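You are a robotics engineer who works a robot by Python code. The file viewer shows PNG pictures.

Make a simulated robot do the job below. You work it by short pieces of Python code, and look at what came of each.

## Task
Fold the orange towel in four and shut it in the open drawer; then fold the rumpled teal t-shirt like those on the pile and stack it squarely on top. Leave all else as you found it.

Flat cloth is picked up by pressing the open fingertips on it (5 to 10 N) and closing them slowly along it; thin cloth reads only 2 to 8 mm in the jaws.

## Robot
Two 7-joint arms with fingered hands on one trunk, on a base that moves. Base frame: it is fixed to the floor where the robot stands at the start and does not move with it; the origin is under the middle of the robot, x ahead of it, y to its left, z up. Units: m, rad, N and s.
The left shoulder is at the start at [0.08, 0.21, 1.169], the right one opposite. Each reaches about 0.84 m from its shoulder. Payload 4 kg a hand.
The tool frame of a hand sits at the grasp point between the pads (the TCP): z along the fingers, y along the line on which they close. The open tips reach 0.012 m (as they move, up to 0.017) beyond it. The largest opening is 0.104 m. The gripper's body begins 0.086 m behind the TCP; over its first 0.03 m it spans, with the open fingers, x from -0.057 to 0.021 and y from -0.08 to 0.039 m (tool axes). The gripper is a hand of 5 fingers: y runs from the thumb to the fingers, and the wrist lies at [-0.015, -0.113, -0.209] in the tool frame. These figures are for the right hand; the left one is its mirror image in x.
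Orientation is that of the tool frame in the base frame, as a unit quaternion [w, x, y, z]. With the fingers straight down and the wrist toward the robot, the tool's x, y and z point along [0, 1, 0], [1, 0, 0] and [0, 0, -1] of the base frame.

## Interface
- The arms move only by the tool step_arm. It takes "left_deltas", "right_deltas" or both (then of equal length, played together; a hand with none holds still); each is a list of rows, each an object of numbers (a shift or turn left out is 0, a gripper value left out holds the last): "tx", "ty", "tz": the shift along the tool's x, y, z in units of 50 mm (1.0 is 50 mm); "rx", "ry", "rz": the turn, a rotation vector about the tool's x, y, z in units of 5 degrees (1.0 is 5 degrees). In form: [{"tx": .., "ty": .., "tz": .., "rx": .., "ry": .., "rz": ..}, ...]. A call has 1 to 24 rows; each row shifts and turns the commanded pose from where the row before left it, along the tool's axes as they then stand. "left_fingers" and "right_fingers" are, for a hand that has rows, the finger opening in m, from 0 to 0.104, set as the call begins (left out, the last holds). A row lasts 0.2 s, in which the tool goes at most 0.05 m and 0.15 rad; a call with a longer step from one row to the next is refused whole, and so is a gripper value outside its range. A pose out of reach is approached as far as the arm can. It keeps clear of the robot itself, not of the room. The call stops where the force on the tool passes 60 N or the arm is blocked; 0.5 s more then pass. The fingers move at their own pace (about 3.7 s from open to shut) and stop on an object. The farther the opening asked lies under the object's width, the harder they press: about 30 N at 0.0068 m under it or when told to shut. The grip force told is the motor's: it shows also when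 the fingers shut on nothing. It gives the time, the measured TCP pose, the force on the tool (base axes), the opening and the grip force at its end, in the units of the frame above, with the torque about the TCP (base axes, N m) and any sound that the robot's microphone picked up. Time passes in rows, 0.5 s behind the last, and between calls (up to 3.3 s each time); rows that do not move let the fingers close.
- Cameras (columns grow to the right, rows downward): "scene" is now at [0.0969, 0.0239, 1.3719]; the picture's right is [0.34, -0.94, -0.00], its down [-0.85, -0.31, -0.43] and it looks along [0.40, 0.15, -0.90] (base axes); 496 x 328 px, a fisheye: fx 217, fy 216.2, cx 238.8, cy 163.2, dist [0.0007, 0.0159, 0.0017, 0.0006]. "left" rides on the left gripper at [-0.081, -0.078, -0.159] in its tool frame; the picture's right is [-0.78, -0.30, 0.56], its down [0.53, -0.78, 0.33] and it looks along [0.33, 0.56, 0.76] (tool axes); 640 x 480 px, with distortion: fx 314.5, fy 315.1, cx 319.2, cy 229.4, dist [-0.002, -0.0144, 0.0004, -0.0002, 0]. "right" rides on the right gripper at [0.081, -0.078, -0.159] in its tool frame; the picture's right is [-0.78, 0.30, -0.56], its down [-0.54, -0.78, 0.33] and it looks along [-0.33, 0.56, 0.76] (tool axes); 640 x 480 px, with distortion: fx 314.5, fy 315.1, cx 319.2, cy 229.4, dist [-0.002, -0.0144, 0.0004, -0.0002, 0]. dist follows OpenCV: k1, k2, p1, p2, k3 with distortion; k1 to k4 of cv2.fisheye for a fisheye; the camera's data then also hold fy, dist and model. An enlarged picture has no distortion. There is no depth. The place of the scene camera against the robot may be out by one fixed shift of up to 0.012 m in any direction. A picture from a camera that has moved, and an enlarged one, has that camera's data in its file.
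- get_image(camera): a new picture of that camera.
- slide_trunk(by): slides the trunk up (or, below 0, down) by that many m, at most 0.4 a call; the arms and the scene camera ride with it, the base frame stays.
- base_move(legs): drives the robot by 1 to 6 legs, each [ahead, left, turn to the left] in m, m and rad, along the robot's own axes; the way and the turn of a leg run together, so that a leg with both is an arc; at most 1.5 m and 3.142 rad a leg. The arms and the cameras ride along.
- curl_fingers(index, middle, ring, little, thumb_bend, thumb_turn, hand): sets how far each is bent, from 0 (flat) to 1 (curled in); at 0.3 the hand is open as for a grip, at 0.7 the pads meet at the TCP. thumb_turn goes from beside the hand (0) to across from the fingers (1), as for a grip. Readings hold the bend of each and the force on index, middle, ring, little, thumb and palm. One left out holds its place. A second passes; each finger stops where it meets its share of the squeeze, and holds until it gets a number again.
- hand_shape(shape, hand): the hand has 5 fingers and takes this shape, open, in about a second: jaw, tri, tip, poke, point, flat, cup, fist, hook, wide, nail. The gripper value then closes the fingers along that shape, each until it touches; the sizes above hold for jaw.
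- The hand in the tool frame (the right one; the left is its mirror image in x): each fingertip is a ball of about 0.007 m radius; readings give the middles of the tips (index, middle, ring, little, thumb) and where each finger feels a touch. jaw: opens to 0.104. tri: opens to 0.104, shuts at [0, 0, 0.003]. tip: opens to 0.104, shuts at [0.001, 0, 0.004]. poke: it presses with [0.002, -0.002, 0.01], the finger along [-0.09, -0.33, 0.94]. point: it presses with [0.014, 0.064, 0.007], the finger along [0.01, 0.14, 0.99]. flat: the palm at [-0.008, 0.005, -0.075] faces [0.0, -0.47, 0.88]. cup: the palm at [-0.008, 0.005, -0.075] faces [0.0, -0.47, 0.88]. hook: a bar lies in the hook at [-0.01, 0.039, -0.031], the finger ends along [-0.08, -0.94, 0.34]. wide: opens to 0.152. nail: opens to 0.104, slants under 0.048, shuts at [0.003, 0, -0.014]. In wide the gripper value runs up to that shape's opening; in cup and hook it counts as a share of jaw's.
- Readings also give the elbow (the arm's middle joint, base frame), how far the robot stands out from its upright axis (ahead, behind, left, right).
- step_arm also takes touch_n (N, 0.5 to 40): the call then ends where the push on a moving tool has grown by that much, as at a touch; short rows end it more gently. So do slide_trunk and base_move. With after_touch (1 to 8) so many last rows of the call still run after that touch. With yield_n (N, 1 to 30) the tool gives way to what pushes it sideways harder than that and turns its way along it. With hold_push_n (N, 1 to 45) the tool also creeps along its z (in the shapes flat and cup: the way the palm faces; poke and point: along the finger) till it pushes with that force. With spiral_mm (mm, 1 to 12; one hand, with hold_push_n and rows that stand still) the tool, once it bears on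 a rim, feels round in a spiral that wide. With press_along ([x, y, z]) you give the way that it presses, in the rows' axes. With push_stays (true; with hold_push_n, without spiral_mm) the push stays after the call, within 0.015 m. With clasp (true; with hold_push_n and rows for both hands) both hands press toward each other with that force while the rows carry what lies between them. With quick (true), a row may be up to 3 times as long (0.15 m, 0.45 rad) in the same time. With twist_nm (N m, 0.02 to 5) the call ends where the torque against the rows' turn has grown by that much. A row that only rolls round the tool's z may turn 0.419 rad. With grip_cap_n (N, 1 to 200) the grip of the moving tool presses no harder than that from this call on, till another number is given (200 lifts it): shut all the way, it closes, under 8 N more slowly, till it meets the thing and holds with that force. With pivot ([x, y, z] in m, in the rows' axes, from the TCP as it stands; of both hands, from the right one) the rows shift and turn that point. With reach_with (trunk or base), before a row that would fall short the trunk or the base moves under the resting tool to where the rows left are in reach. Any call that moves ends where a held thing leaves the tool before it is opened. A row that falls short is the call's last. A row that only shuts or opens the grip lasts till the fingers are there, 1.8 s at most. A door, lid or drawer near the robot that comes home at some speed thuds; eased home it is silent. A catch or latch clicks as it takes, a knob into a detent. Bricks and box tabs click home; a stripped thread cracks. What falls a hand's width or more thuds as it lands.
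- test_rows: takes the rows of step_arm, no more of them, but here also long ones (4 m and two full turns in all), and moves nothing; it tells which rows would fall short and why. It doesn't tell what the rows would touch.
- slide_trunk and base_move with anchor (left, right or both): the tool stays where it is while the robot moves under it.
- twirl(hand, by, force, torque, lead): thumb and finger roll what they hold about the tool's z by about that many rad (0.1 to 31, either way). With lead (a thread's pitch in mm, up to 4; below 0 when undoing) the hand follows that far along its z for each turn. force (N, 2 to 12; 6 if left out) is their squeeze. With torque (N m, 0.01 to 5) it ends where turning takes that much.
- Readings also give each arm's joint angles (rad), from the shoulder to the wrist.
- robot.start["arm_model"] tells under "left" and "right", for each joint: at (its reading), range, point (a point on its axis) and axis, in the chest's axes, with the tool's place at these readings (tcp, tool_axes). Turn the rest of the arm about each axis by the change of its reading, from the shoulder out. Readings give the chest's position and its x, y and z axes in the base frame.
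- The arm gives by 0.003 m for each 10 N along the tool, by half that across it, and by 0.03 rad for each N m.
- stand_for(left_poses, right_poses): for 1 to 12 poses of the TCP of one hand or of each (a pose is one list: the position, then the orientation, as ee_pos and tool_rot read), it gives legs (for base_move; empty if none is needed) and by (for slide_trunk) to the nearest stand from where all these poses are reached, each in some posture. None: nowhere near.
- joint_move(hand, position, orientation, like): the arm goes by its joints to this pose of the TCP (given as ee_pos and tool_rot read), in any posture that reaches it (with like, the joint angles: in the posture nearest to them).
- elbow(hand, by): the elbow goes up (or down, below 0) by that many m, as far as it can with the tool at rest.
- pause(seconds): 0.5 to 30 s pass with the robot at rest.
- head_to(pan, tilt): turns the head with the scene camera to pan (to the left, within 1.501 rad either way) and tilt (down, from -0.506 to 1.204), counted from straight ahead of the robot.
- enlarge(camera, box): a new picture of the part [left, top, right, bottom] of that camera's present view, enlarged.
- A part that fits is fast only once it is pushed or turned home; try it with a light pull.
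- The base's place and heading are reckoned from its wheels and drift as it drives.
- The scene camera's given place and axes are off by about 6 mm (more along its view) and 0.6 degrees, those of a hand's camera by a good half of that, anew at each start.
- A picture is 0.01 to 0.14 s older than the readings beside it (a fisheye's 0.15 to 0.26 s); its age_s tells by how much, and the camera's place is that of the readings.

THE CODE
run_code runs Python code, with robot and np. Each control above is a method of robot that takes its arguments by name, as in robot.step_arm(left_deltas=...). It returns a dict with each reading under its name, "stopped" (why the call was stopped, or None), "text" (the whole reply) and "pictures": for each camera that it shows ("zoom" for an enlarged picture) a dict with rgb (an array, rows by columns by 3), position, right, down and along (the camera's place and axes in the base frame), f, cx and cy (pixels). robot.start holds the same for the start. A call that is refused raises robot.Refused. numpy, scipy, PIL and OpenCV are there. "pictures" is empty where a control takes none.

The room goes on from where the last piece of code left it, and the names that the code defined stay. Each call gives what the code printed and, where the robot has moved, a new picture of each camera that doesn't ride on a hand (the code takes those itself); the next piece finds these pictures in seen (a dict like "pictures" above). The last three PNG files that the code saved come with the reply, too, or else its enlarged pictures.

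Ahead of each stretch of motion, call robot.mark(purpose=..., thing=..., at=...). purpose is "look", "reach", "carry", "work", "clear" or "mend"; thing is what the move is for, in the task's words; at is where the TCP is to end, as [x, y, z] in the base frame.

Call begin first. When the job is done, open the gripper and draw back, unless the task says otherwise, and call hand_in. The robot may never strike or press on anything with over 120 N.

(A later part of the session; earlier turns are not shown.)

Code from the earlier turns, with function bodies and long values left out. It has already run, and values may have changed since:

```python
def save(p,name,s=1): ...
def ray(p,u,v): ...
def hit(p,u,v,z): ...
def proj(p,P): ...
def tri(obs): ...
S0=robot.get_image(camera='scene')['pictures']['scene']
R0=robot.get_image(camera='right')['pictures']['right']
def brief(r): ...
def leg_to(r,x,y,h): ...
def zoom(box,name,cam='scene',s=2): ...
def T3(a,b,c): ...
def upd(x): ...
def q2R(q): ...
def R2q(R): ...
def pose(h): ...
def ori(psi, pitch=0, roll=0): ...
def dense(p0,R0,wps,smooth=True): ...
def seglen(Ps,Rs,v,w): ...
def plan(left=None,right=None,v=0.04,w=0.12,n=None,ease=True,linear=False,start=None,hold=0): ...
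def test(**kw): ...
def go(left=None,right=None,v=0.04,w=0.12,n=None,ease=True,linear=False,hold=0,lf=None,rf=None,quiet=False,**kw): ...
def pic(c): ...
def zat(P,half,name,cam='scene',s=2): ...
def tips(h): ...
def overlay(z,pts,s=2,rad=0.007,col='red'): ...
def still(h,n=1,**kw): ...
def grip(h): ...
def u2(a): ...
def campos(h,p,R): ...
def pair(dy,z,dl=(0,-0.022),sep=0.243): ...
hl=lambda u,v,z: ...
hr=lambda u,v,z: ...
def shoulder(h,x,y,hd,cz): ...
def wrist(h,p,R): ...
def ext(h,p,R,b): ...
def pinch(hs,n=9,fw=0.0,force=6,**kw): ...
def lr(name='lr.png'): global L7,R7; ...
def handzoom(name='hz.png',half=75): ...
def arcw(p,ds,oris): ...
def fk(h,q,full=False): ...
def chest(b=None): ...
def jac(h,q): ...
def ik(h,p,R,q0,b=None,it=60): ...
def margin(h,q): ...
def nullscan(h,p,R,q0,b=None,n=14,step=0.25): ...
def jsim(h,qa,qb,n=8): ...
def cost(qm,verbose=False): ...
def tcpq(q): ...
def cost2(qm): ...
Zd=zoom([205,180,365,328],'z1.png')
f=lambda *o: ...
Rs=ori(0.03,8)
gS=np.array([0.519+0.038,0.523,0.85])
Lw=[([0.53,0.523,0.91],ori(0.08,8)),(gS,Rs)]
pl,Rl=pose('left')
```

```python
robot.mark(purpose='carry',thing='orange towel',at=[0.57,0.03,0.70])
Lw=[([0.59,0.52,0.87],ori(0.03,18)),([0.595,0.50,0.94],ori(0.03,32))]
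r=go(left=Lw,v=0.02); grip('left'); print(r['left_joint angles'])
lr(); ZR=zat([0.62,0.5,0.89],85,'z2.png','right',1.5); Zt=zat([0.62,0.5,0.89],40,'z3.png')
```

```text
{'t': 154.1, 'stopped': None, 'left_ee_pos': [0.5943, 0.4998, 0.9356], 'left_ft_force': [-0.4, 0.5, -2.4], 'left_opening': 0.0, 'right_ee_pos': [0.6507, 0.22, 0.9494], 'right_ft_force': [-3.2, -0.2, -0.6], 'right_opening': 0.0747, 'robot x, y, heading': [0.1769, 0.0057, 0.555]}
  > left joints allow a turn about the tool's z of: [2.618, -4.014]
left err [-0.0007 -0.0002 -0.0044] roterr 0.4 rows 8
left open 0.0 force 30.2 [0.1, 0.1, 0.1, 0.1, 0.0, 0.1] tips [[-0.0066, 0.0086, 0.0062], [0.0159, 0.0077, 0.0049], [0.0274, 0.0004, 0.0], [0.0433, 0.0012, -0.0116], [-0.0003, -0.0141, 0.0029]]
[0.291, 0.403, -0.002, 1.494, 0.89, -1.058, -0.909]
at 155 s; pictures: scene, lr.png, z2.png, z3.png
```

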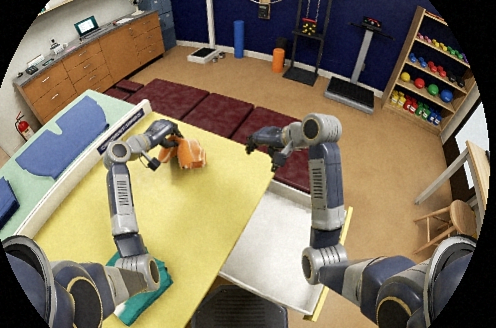

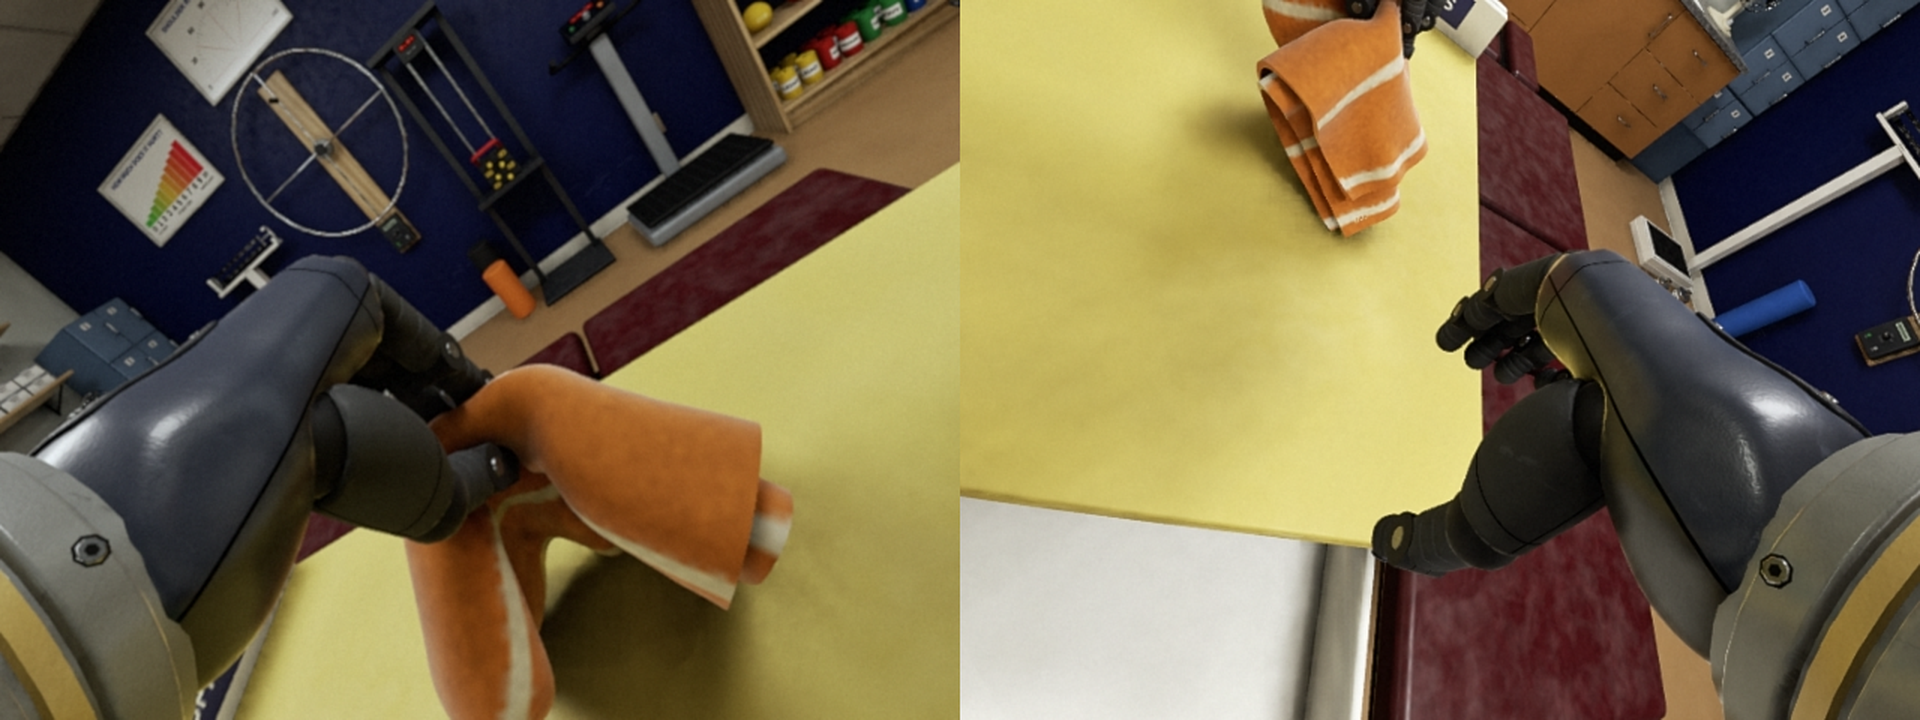

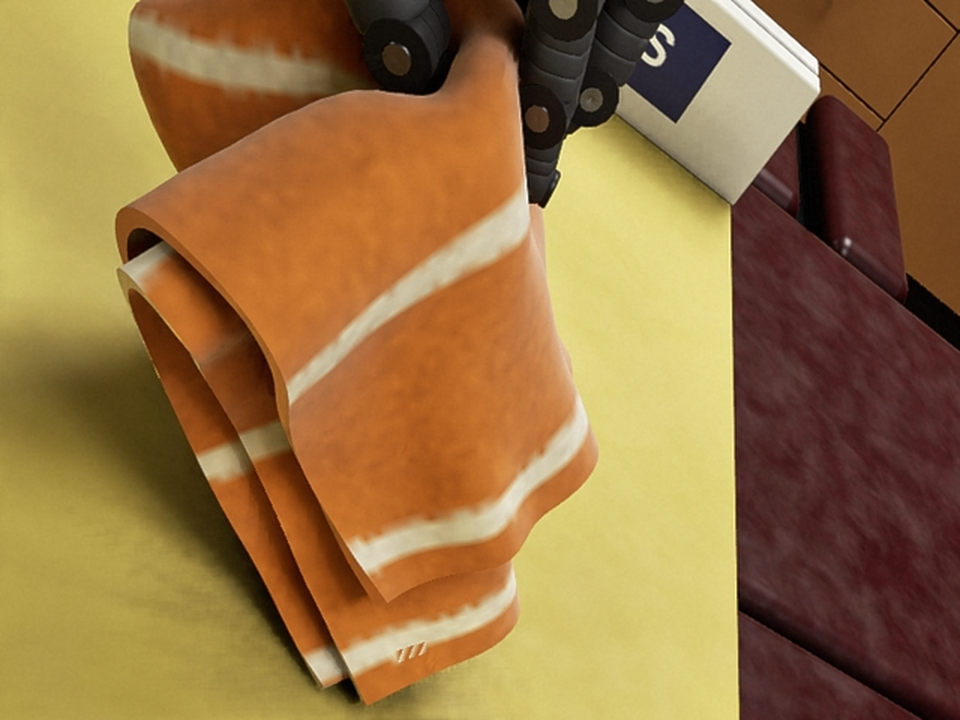

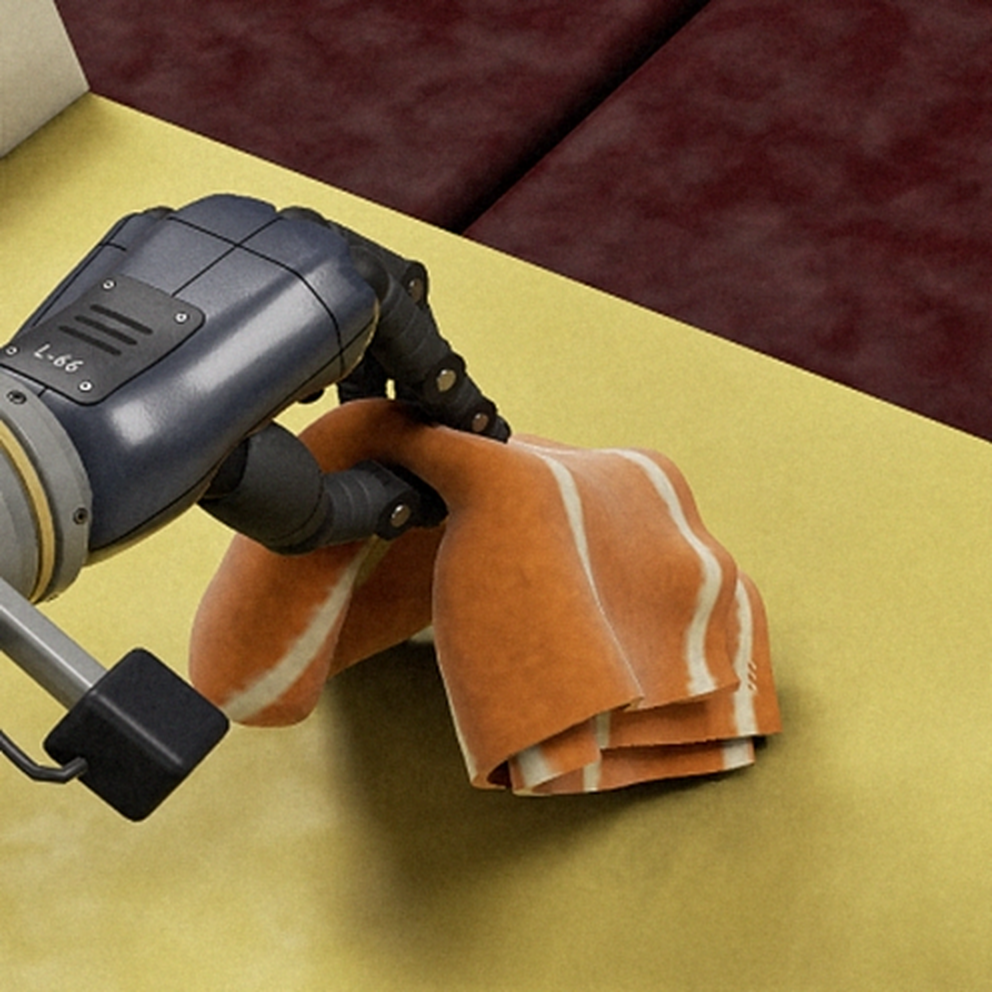

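```python
Lw=[([0.605,0.45,0.985],ori(0.04,32)),([0.65,0.20,0.98],ori(0.06,32)),([0.675,0.045,0.93],ori(0.06,32)),([0.68,0.025,0.84],ori(0.06,32))]
Rw=[([0.71,0.12,0.96],ori(1.1,8,0)),([0.72,-0.15,0.95],ori(0.55,10,12)),([0.66,-0.27,0.90],ori(0.35,10,25)),([0.62,-0.28,0.85],ori(0.3,10,32))]
Lend=[([0.63,0.022,0.765],ori(0.06,28)),([0.56,0.018,0.71],ori(0.06,17)),([0.52,0.015,0.693],ori(0.06,10))]
t=test(left=Lw,right=Rw,v=0.035)
t2=test(left=Lw+Lend,v=0.048,w=0.14)
```

```text
20 rows: every row is in reach
left fingertips at the last pose, as now bent (base frame): [[0.692, 0.019, 0.837], [0.689, 0.041, 0.837], [0.679, 0.053, 0.838], [0.673, 0.068, 0.849], [0.671, 0.023, 0.828]]
right fingertips at the last pose, as now bent (base frame): [[0.659, -0.26, 0.857], [0.666, -0.273, 0.848], [0.671, -0.288, 0.843], [0.675, -0.308, 0.846], [0.576, -0.292, 0.839]]
21 rows: left hand would fall short: row 12, 13 (row 12: the arm would meet the other arm; short by 0.022 m and 0.0 rad; another posture of the arm reaches the last pose; with reach_with the robot looks for a place from which the rows are in reach)
left fingertips at the last pose, as now bent (base frame): [[0.531, 0.009, 0.687], [0.528, 0.03, 0.688], [0.519, 0.043, 0.691], [0.517, 0.058, 0.703], [0.508, 0.013, 0.686]]
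at 155 s; pictures: scene
```

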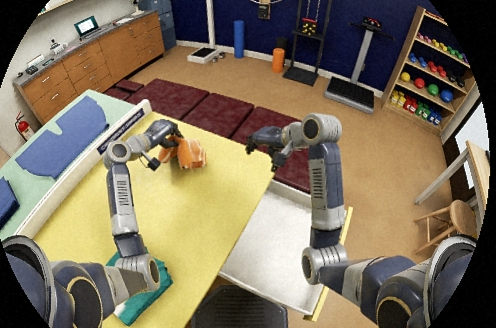

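```python
robot.mark(purpose='carry',thing='orange towel',at=[0.52,0.015,0.695])
r=go(left=Lw,right=Rw,v=0.035); print(r['left_joint angles'],r['right_joint angles'],r['left_elbow'],r['right_elbow'])
lr(); Zt=zat([0.66,0.03,0.74],55,'z3.png')
t2=test(left=Lend,v=0.02)
```

```text
{'t': 159.8, 'stopped': None, 'left_ee_pos': [0.6817, 0.0246, 0.8376], 'left_ft_force': [0.4, 1.3, -2.4], 'left_opening': 0.0, 'right_ee_pos': [0.6202, -0.2805, 0.8498], 'right_ft_force': [-2.1, -0.9, 1.2], 'right_opening': 0.0747, 'robot x, y, heading': [0.1769, 0.0057, 0.555]}
  > left joints allow a turn about the tool's z of: [3.316, -1.92]
  > right joints allow a turn about the tool's z of: [1.745, -0.349]
left err [ 0.0017 -0.0004 -0.0024] roterr 0.3 rows 20
right err [ 0.0002 -0.0005 -0.0002] roterr 0.3 rows 20
[-0.799, 0.398, -0.428, 1.187, -0.894, -0.77, 1.194] [1.323, 0.272, 0.389, 1.478, 0.881, -2.016, -1.002] [0.233, 0.209, 0.941] [0.406, -0.17, 0.931]
13 rows: every row is in reach
left fingertips at the last pose, as now bent (base frame): [[0.528, 0.008, 0.689], [0.527, 0.022, 0.689], [0.515, 0.042, 0.694], [0.515, 0.058, 0.706], [0.506, 0.011, 0.688]]
at 161 s; pictures: scene, lr.png, z3.png
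```

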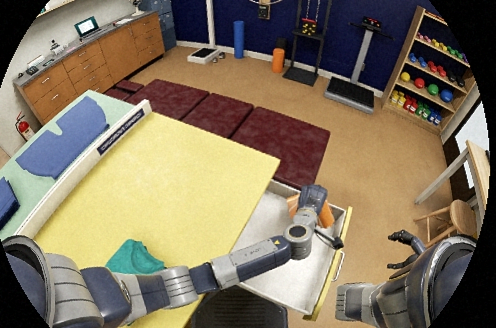

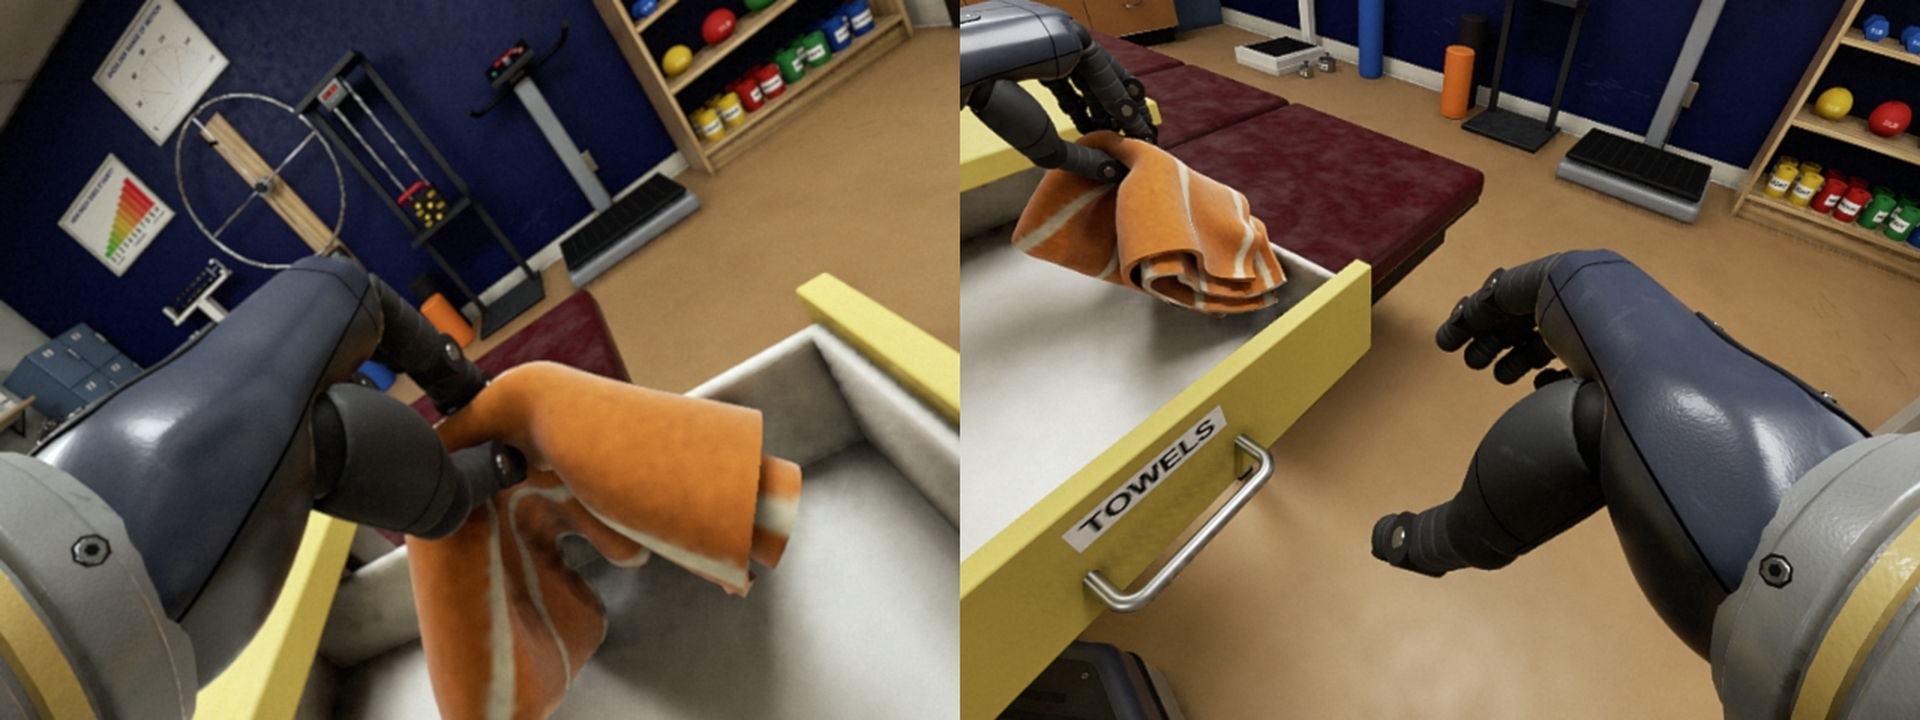

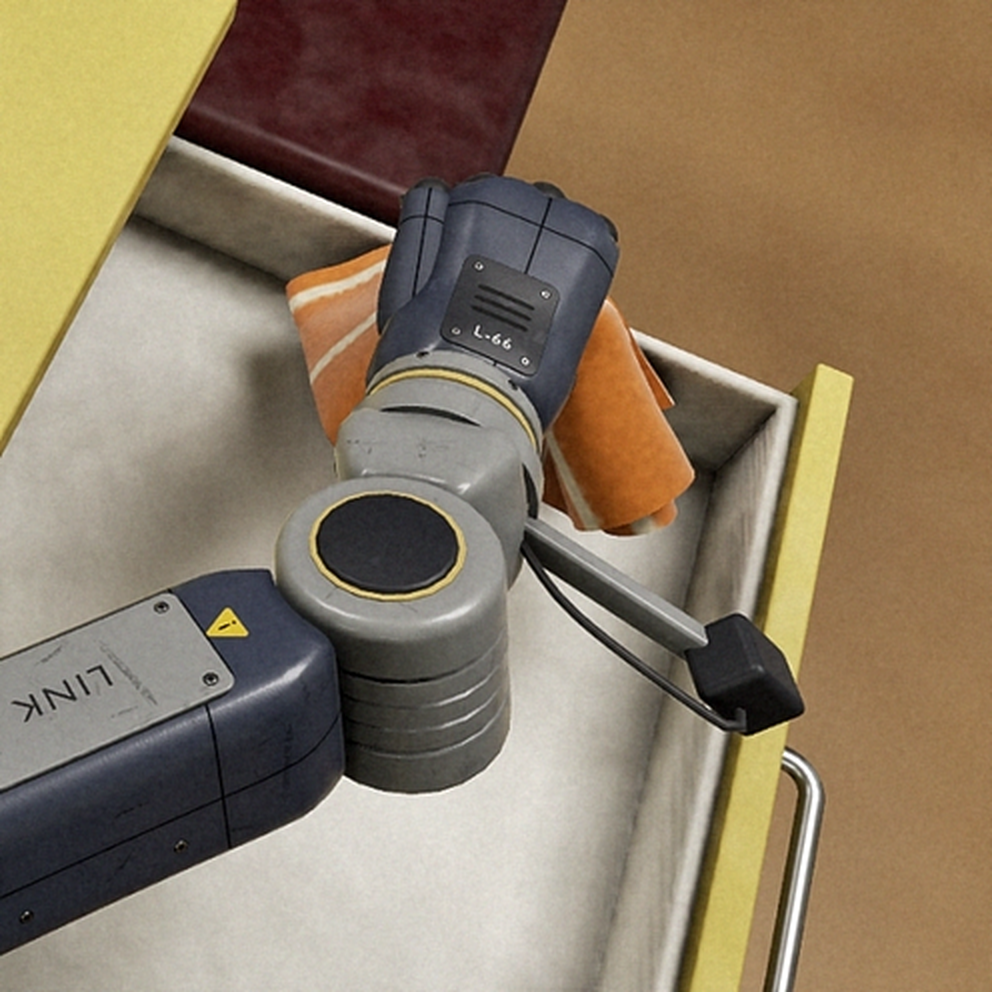

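```python
Lend=[([0.655,0.024,0.80],ori(0.06,32)),([0.595,0.021,0.752],ori(0.06,28)),([0.54,0.018,0.722],ori(0.06,20))]
r=go(left=Lend,v=0.02); print(r['left_joint angles'],r['left_elbow'])
lr(); Zt=zat([0.58,0.03,0.70],55,'z3.png')
```

```text
{'t': 163.8, 'stopped': None, 'left_ee_pos': [0.5391, 0.0184, 0.7225], 'left_ft_force': [-0.1, -0.5, -0.7], 'left_opening': 0.0, 'right_ee_pos': [0.6201, -0.2806, 0.8498], 'right_ft_force': [-2.3, -0.8, 1.3], 'right_opening': 0.0747, 'robot x, y, heading': [0.1769, 0.0057, 0.555]}
  > left joints allow a turn about the tool's z of: [0.349, -1.047]
left err [-0.0009  0.0004  0.0005] roterr 0.3 rows 11
[-0.855, 0.091, -0.478, 1.279, -0.932, -0.841, 1.314] [0.147, 0.231, 0.924]
at 164 s; pictures: scene, lr.png, z3.png
```

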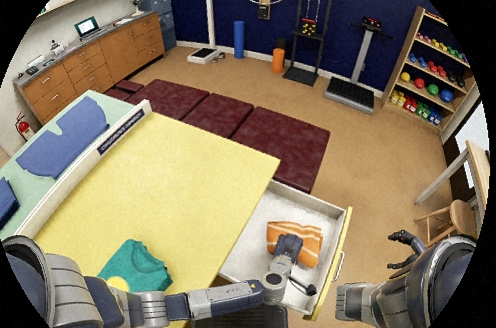

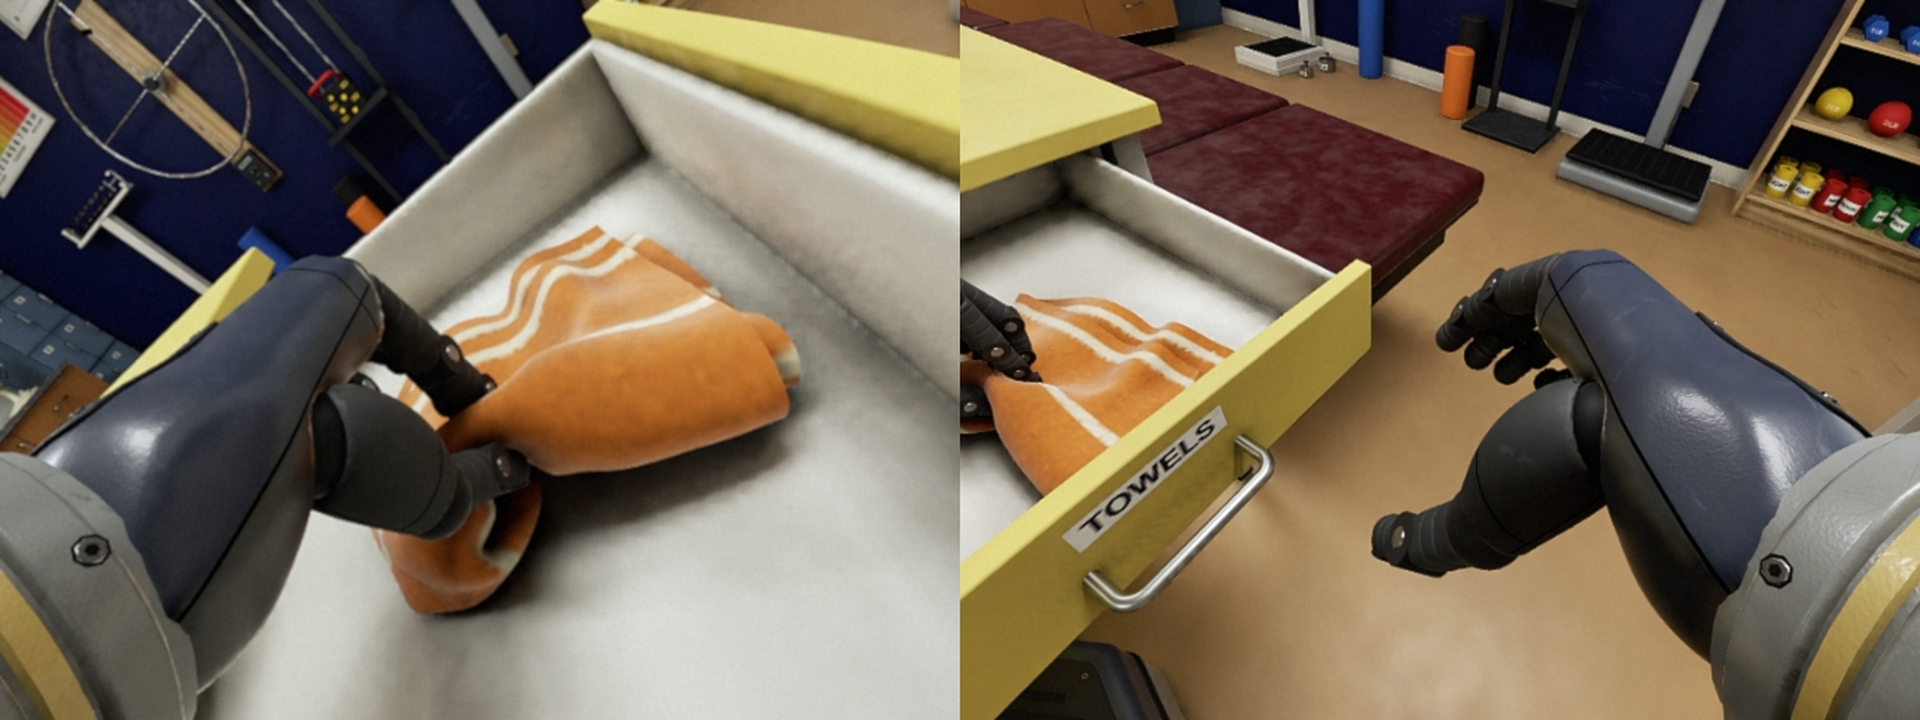

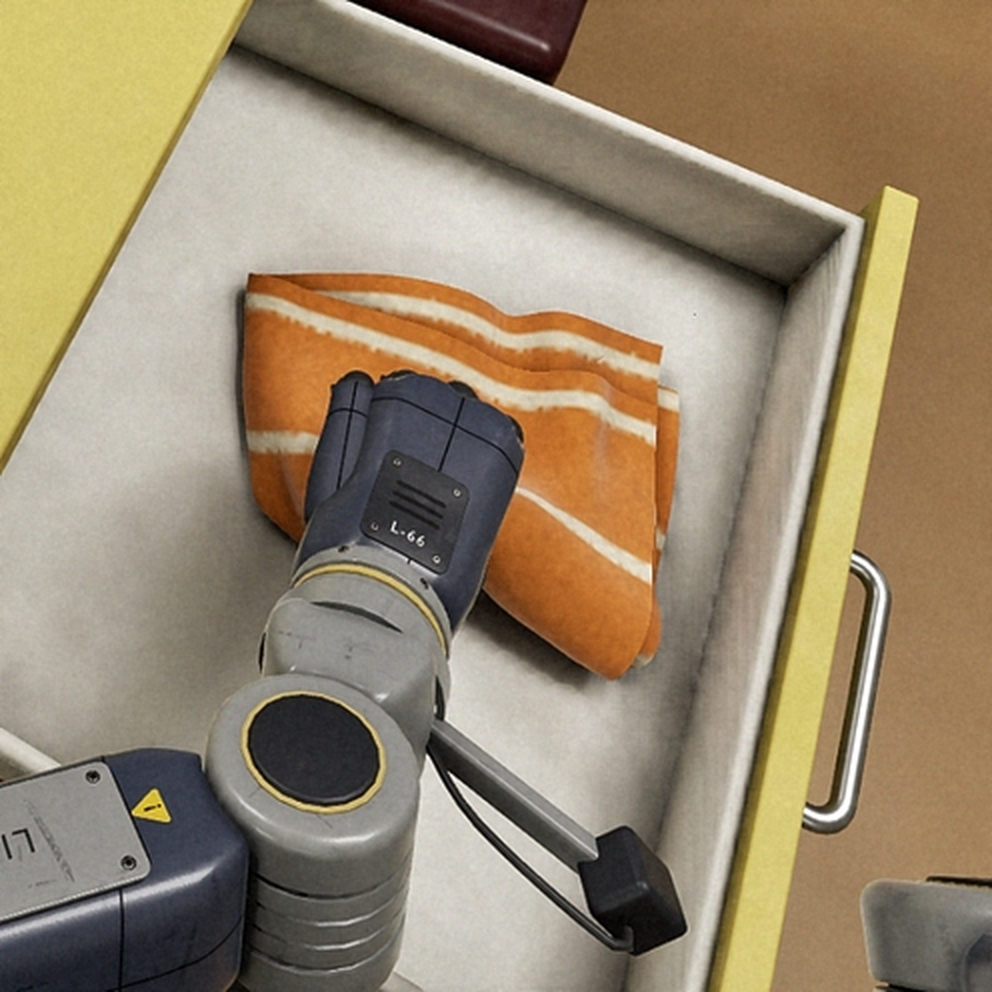

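```python
ZL=zoom([220,280,400,430],'z1.png','left',1.5)
print(hl(420,612,.675),hl(540,495,.675),hl(480,600,.67),hl(790,415,.675))
for n,(u,v) in dict(FR=(249,274),NR=(662,346),Nsp=(612,679),far2=(255,505),far3=(300,543)).items(): print(n,hit(Zt,u/2,v/2,.685).round(3))
```

```text
[0.505 0.097 0.675] [0.535 0.025 0.675] [0.503 0.066 0.67 ] [ 0.522 -0.08   0.675]
FR [0.605 0.14  0.685]
NR [ 0.682 -0.058  0.685]
Nsp [ 0.52  -0.086  0.685]
far2 [0.502 0.084 0.685]
far3 [0.498 0.058 0.685]
at 164 s; pictures: z1.png
```

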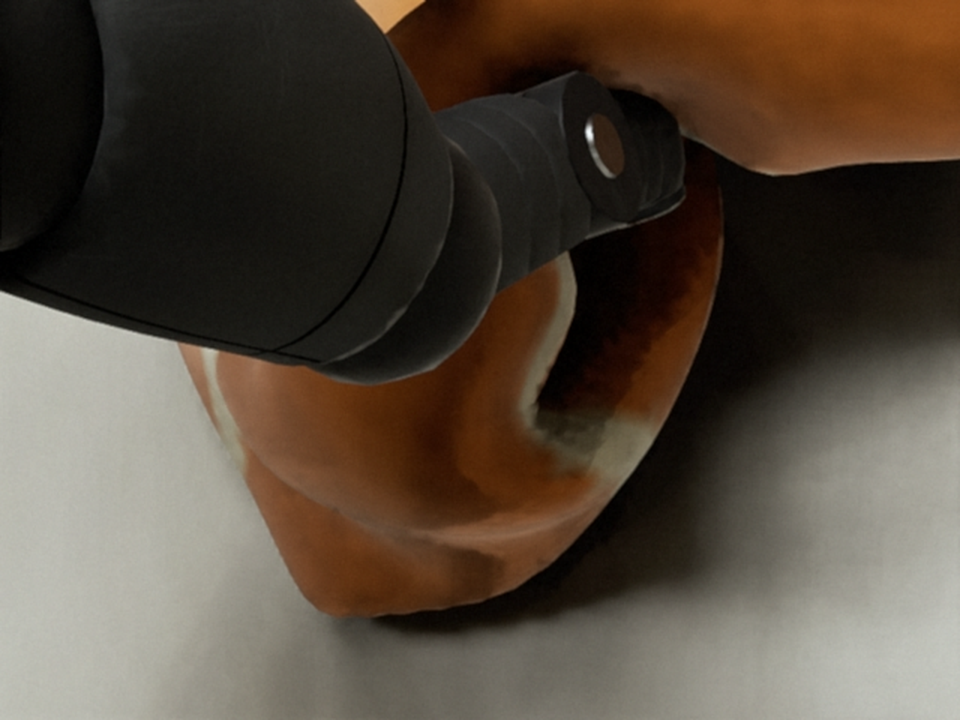

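```python
r=go(left=[([0.535,0.002,0.715],ori(0.06,14,0))],v=0.012)
robot.mark(purpose='clear',thing='orange towel',at=[0.52,0.05,0.82])
r=still('left',1,left_fingers=0.06)
r=go(left=[([0.53,0.005,0.76],ori(0.06,10)),([0.52,0.05,0.83],ori(0.06,5))],v=0.03); print(r['left_joint angles'],r['left_elbow'])
lr(); Zt=zat([0.58,0.03,0.70],50,'z3.png')
```

```text
{'t': 165.2, 'stopped': None, 'left_ee_pos': [0.5355, 0.0024, 0.7157], 'left_ft_force': [1.1, 1.7, 2.5], 'left_opening': 0.0, 'right_ee_pos': [0.6201, -0.2805, 0.8499], 'right_ft_force': [-2.2, -0.6, 1.2], 'right_opening': 0.0747, 'robot x, y, heading': [0.1769, 0.0057, 0.555]}
  > left joints allow a turn about the tool's z of: [0.524, -0.873]
left err [0.0005 0.0004 0.0007] roterr 0.2 rows 4
{'t': 166.5, 'stopped': None, 'left_ee_pos': [0.5351, 0.0019, 0.7142], 'left_ft_force': [0.1, 0.6, -1.3], 'left_opening': 0.061, 'right_ee_pos': [0.6202, -0.2806, 0.8498], 'right_ft_force': [-2.1, -0.7, 1.4], 'right_opening': 0.0747, 'robot x, y, heading': [0.1769, 0.0057, 0.555]}
  > left joints allow a turn about the tool's z of: [0.524, -0.873]
{'t': 168.0, 'stopped': None, 'left_ee_pos': [0.5198, 0.0507, 0.8302], 'left_ft_force': [-1.0, -1.3, 0.5], 'left_opening': 0.0603, 'right_ee_pos': [0.6202, -0.2806, 0.8498], 'right_ft_force': [-2.2, -0.7, 1.3], 'right_opening': 0.0747, 'robot x, y, heading': [0.1769, 0.0057, 0.555]}
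  > left joints allow a turn about the tool's z of: [4.014, -2.793]
left err [-0.0002  0.0007  0.0002] roterr 0.1 rows 6
[-0.775, 0.143, -0.405, 1.726, -0.407, -1.286, 0.7] [0.161, 0.227, 0.925]
at 168 s; pictures: scene, lr.png, z3.png
```

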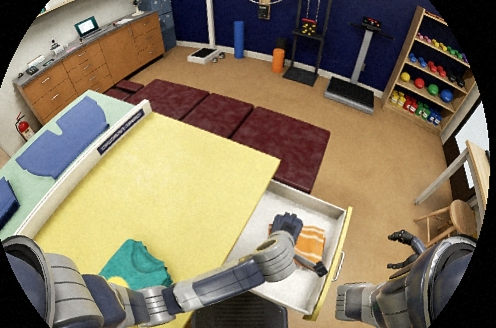

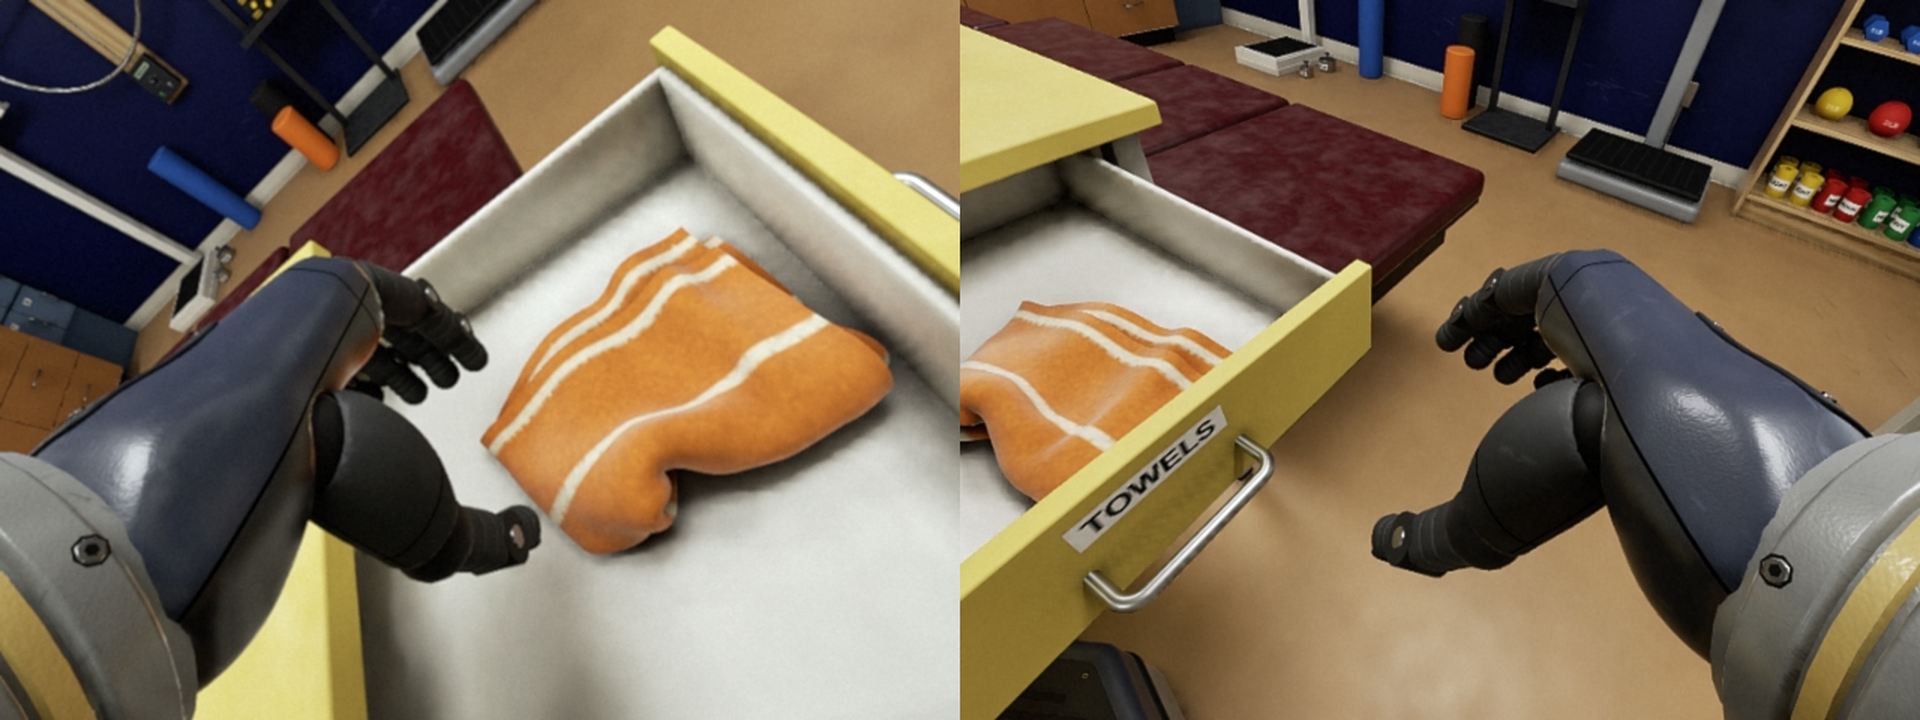

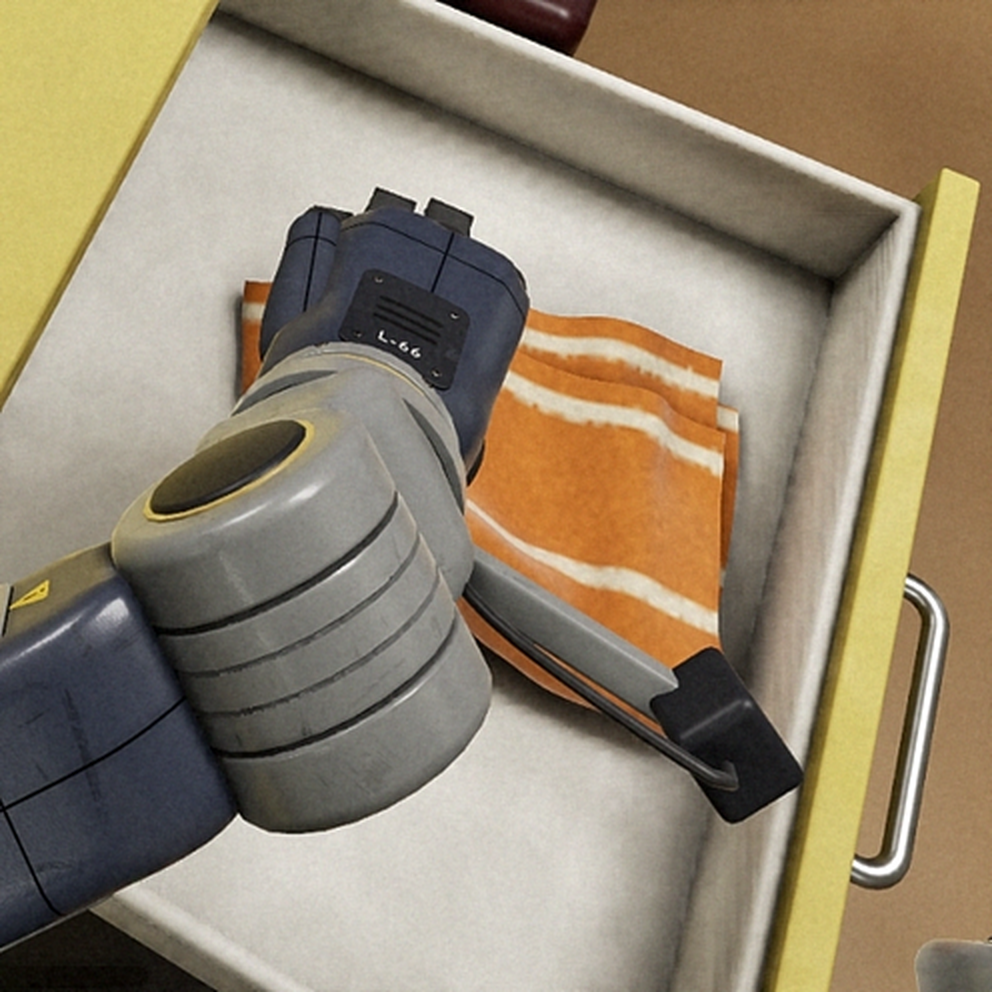

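```python
ZL=zoom([300,230,520,395],'z1.png','left',1.6)
ZR=zoom([0,190,160,340],'z2.png','right',1.3)
for n,(u,v) in dict(FR=(481,440),NR=(683,227),Nsp=(893,385),Fsp=(605,555),b=(672,520),notch=(668,470),s4far=(555,520)).items(): print(n,hl(u,v,.68),hl(u,v,.70))
```

```text
FR [0.601 0.142 0.68 ] [0.59 0.13 0.7 ]
NR [ 0.68  -0.068  0.68 ] [ 0.664 -0.066  0.7  ]
Nsp [ 0.518 -0.105  0.68 ] [ 0.513 -0.1    0.7  ]
Fsp [0.491 0.074 0.68 ] [0.487 0.066 0.7  ]
b [0.496 0.027 0.68 ] [0.492 0.023 0.7  ]
notch [0.523 0.017 0.68 ] [0.517 0.014 0.7  ]
s4far [0.522 0.099 0.68 ] [0.516 0.09  0.7  ]
at 168 s; pictures: z1.png, z2.png
```

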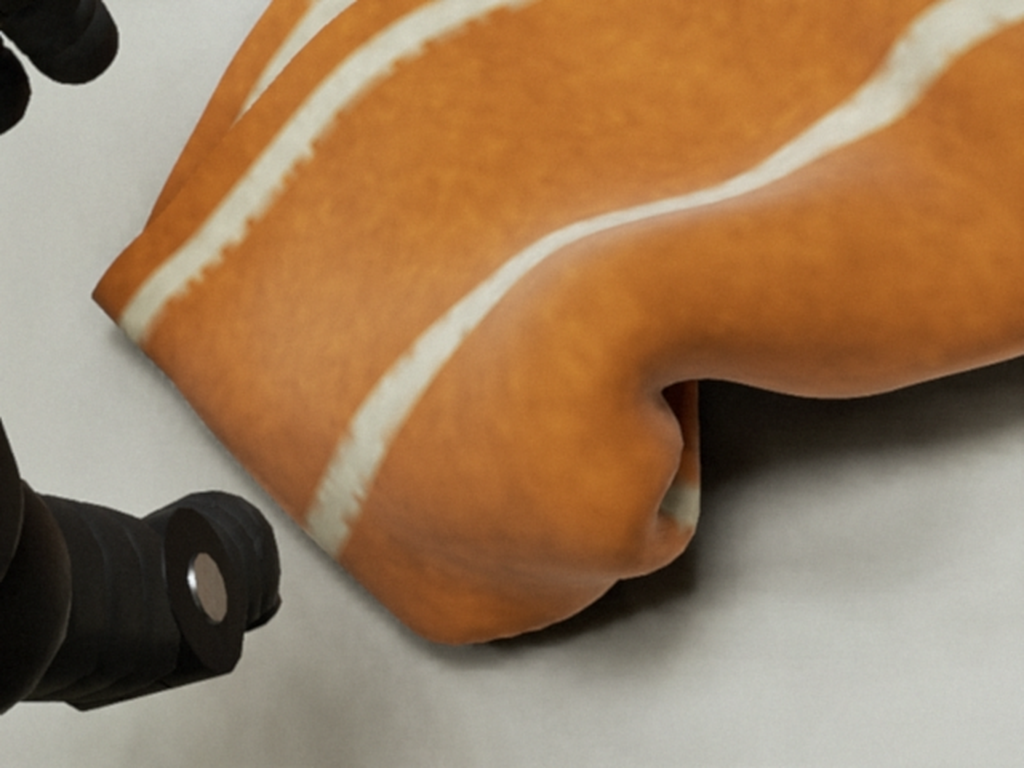

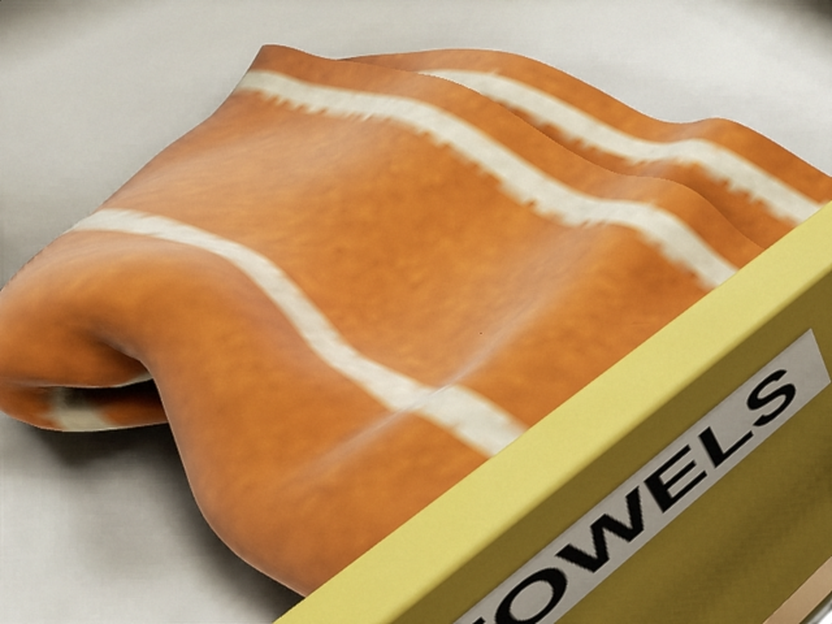

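```python
ps=0.35; Rc=ori(ps,9); gC=np.array([0.477,0.058,0])+0.03*u2(ps); gC[2]=0.725
robot.mark(purpose='mend',thing='orange towel',at=[0.505,0.068,0.69])
t=test(left=[(gC,Rc),(gC-[0,0,0.045],Rc)])
r=go(left=[(gC,Rc)],lf=0.046,v=0.03)
r=go(left=[(gC-[0,0,0.05],Rc)],v=0.007,ease=False,touch_n=5); print(tips('left').round(4),r['left_joint angles'])
a=zat(pose('left')[0],100,'z1.png','left',1.4)
```

```text
6 rows: every row is in reach
left fingertips at the last pose, as now bent (base frame): [[0.543, 0.075, 0.682], [0.538, 0.091, 0.684], [0.531, 0.107, 0.686], [0.527, 0.121, 0.699], [0.471, 0.055, 0.671]]
{'t': 169.6, 'stopped': None, 'left_ee_pos': [0.5059, 0.068, 0.7253], 'left_ft_force': [-1.8, 0.2, 0.7], 'left_opening': 0.0462, 'right_ee_pos': [0.6202, -0.2806, 0.8498], 'right_ft_force': [-2.3, -0.7, 1.2], 'right_opening': 0.0747, 'robot x, y, heading': [0.1769, 0.0057, 0.555]}
  > left joints allow a turn about the tool's z of: [4.189, -2.094]
left err [ 0.0007 -0.0003  0.0003] roterr 0.2 rows 6
{'t': 171.5, 'stopped': "stopped in row 6 (left hand): the force on the tool changed by as much as was asked; the commanded pose now lies on the row's line, as far along as the tool got", 'left_ee_pos': [0.5053, 0.0678, 0.6999], 'left_ft_force': [0.4, -1.3, 1.2], 'left_opening': 0.0474, 'right_ee_pos': [0.6204, -0.2808, 0.8498], 'right_ft_force': [-0.3, 1.1, -0.1], 'right_opening': 0.0747, 'robot x, y, heading': [0.1769, 0.0057, 0.555]}
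  > left joints allow a turn about the tool's z of: [4.014, -2.094]
  > stopped in row 6 (left hand): the force on the tool changed by as much as was asked; the commanded pose now lies on the row's line, as far along as the tool got
left err [ 0.0001 -0.0005  0.0249] roterr 0.3 rows 8
[[0.5353 0.0717 0.7005]
 [0.5297 0.0883 0.7005]
 [0.5248 0.1036 0.7048]
 [0.5194 0.1185 0.717 ]
 [0.4771 0.0572 0.6923]] [-0.836, 0.07, -0.454, 1.323, -0.768, -1.089, 1.356]
at 172 s; pictures: scene, z1.png
```

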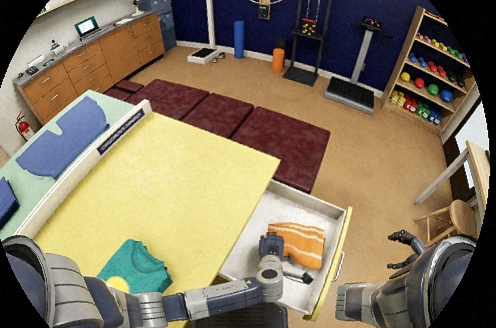

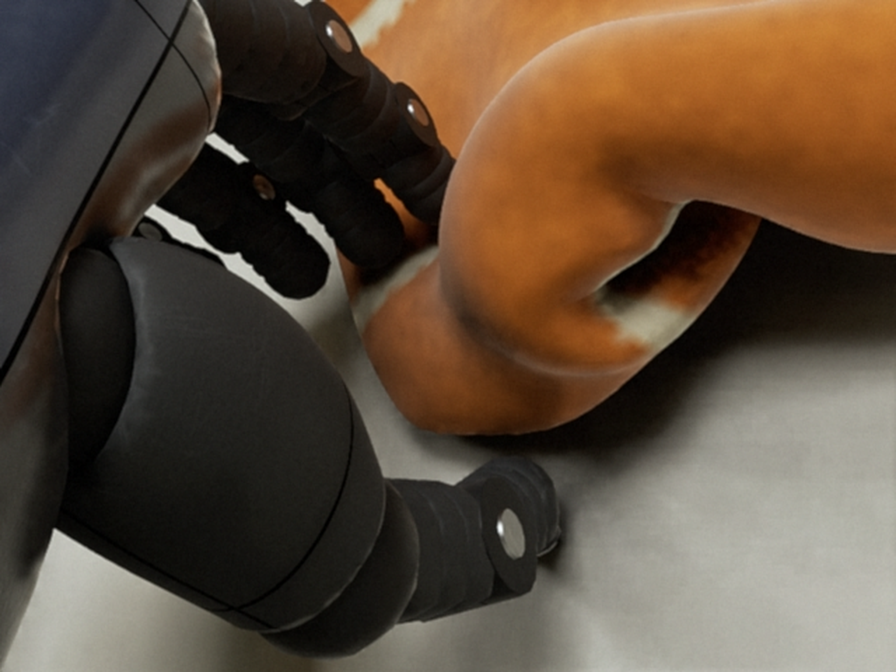

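```python
pl,Rl=pose('left')
r=go(left=[(pl+[0.002,0.004,-0.001],Rl)],n=7,ease=False,hold=3,lf=0.0,hold_push_n=5); grip('left')
a=zat(pose('left')[0],100,'z1.png','left',1.3)
r=go(left=[([0.508,0.082,0.74],ori(0.25,8,4)),([0.515,0.10,0.785],ori(0.1,6,10))],v=0.015); grip('left')
lr()
```

```text
{'t': 175.6, 'stopped': None, 'left_ee_pos': [0.5068, 0.0712, 0.7007], 'left_ft_force': [-3.5, 0.9, 5.7], 'left_opening': 0.0, 'right_ee_pos': [0.6198, -0.2807, 0.8499], 'right_ft_force': [-0.9, 1.3, 0.2], 'right_opening': 0.0747, 'robot x, y, heading': [0.1769, 0.0057, 0.555]}
  > left joints allow a turn about the tool's z of: [4.014, -2.094]
left err [-0.0005 -0.0006  0.0018] roterr 0.3 rows 10
left open 0.0 force 30.0 [0.1, 0.0, 0.0, 0.1, 0.0, 0.1] tips [[-0.0085, 0.014, 0.006], [0.0129, 0.0027, 0.0049], [0.028, 0.0007, 0.0001], [0.0434, 0.002, -0.0112], [-0.0036, -0.0071, 0.0016]]
{'t': 177.9, 'stopped': None, 'left_ee_pos': [0.5161, 0.1011, 0.7828], 'left_ft_force': [-1.0, -0.1, -0.4], 'left_opening': 0.0, 'right_ee_pos': [0.6202, -0.2806, 0.8499], 'right_ft_force': [-1.5, 2.0, 0.7], 'right_opening': 0.0747, 'robot x, y, heading': [0.1769, 0.0057, 0.555]}
  > left joints allow a turn about the tool's z of: [4.014, -2.618]
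left err [ 0.0011  0.0011 -0.0022] roterr 0.6 rows 8
left open 0.0 force 30.2 [0.0, 0.1, 0.0, 0.0, 0.2, 0.1] tips [[-0.0085, 0.014, 0.006], [0.0129, 0.0027, 0.0049], [0.028, 0.0007, 0.0001], [0.0434, 0.002, -0.0112], [-0.0031, -0.006, 0.0016]]
at 178 s; pictures: scene, z1.png, lr.png
```

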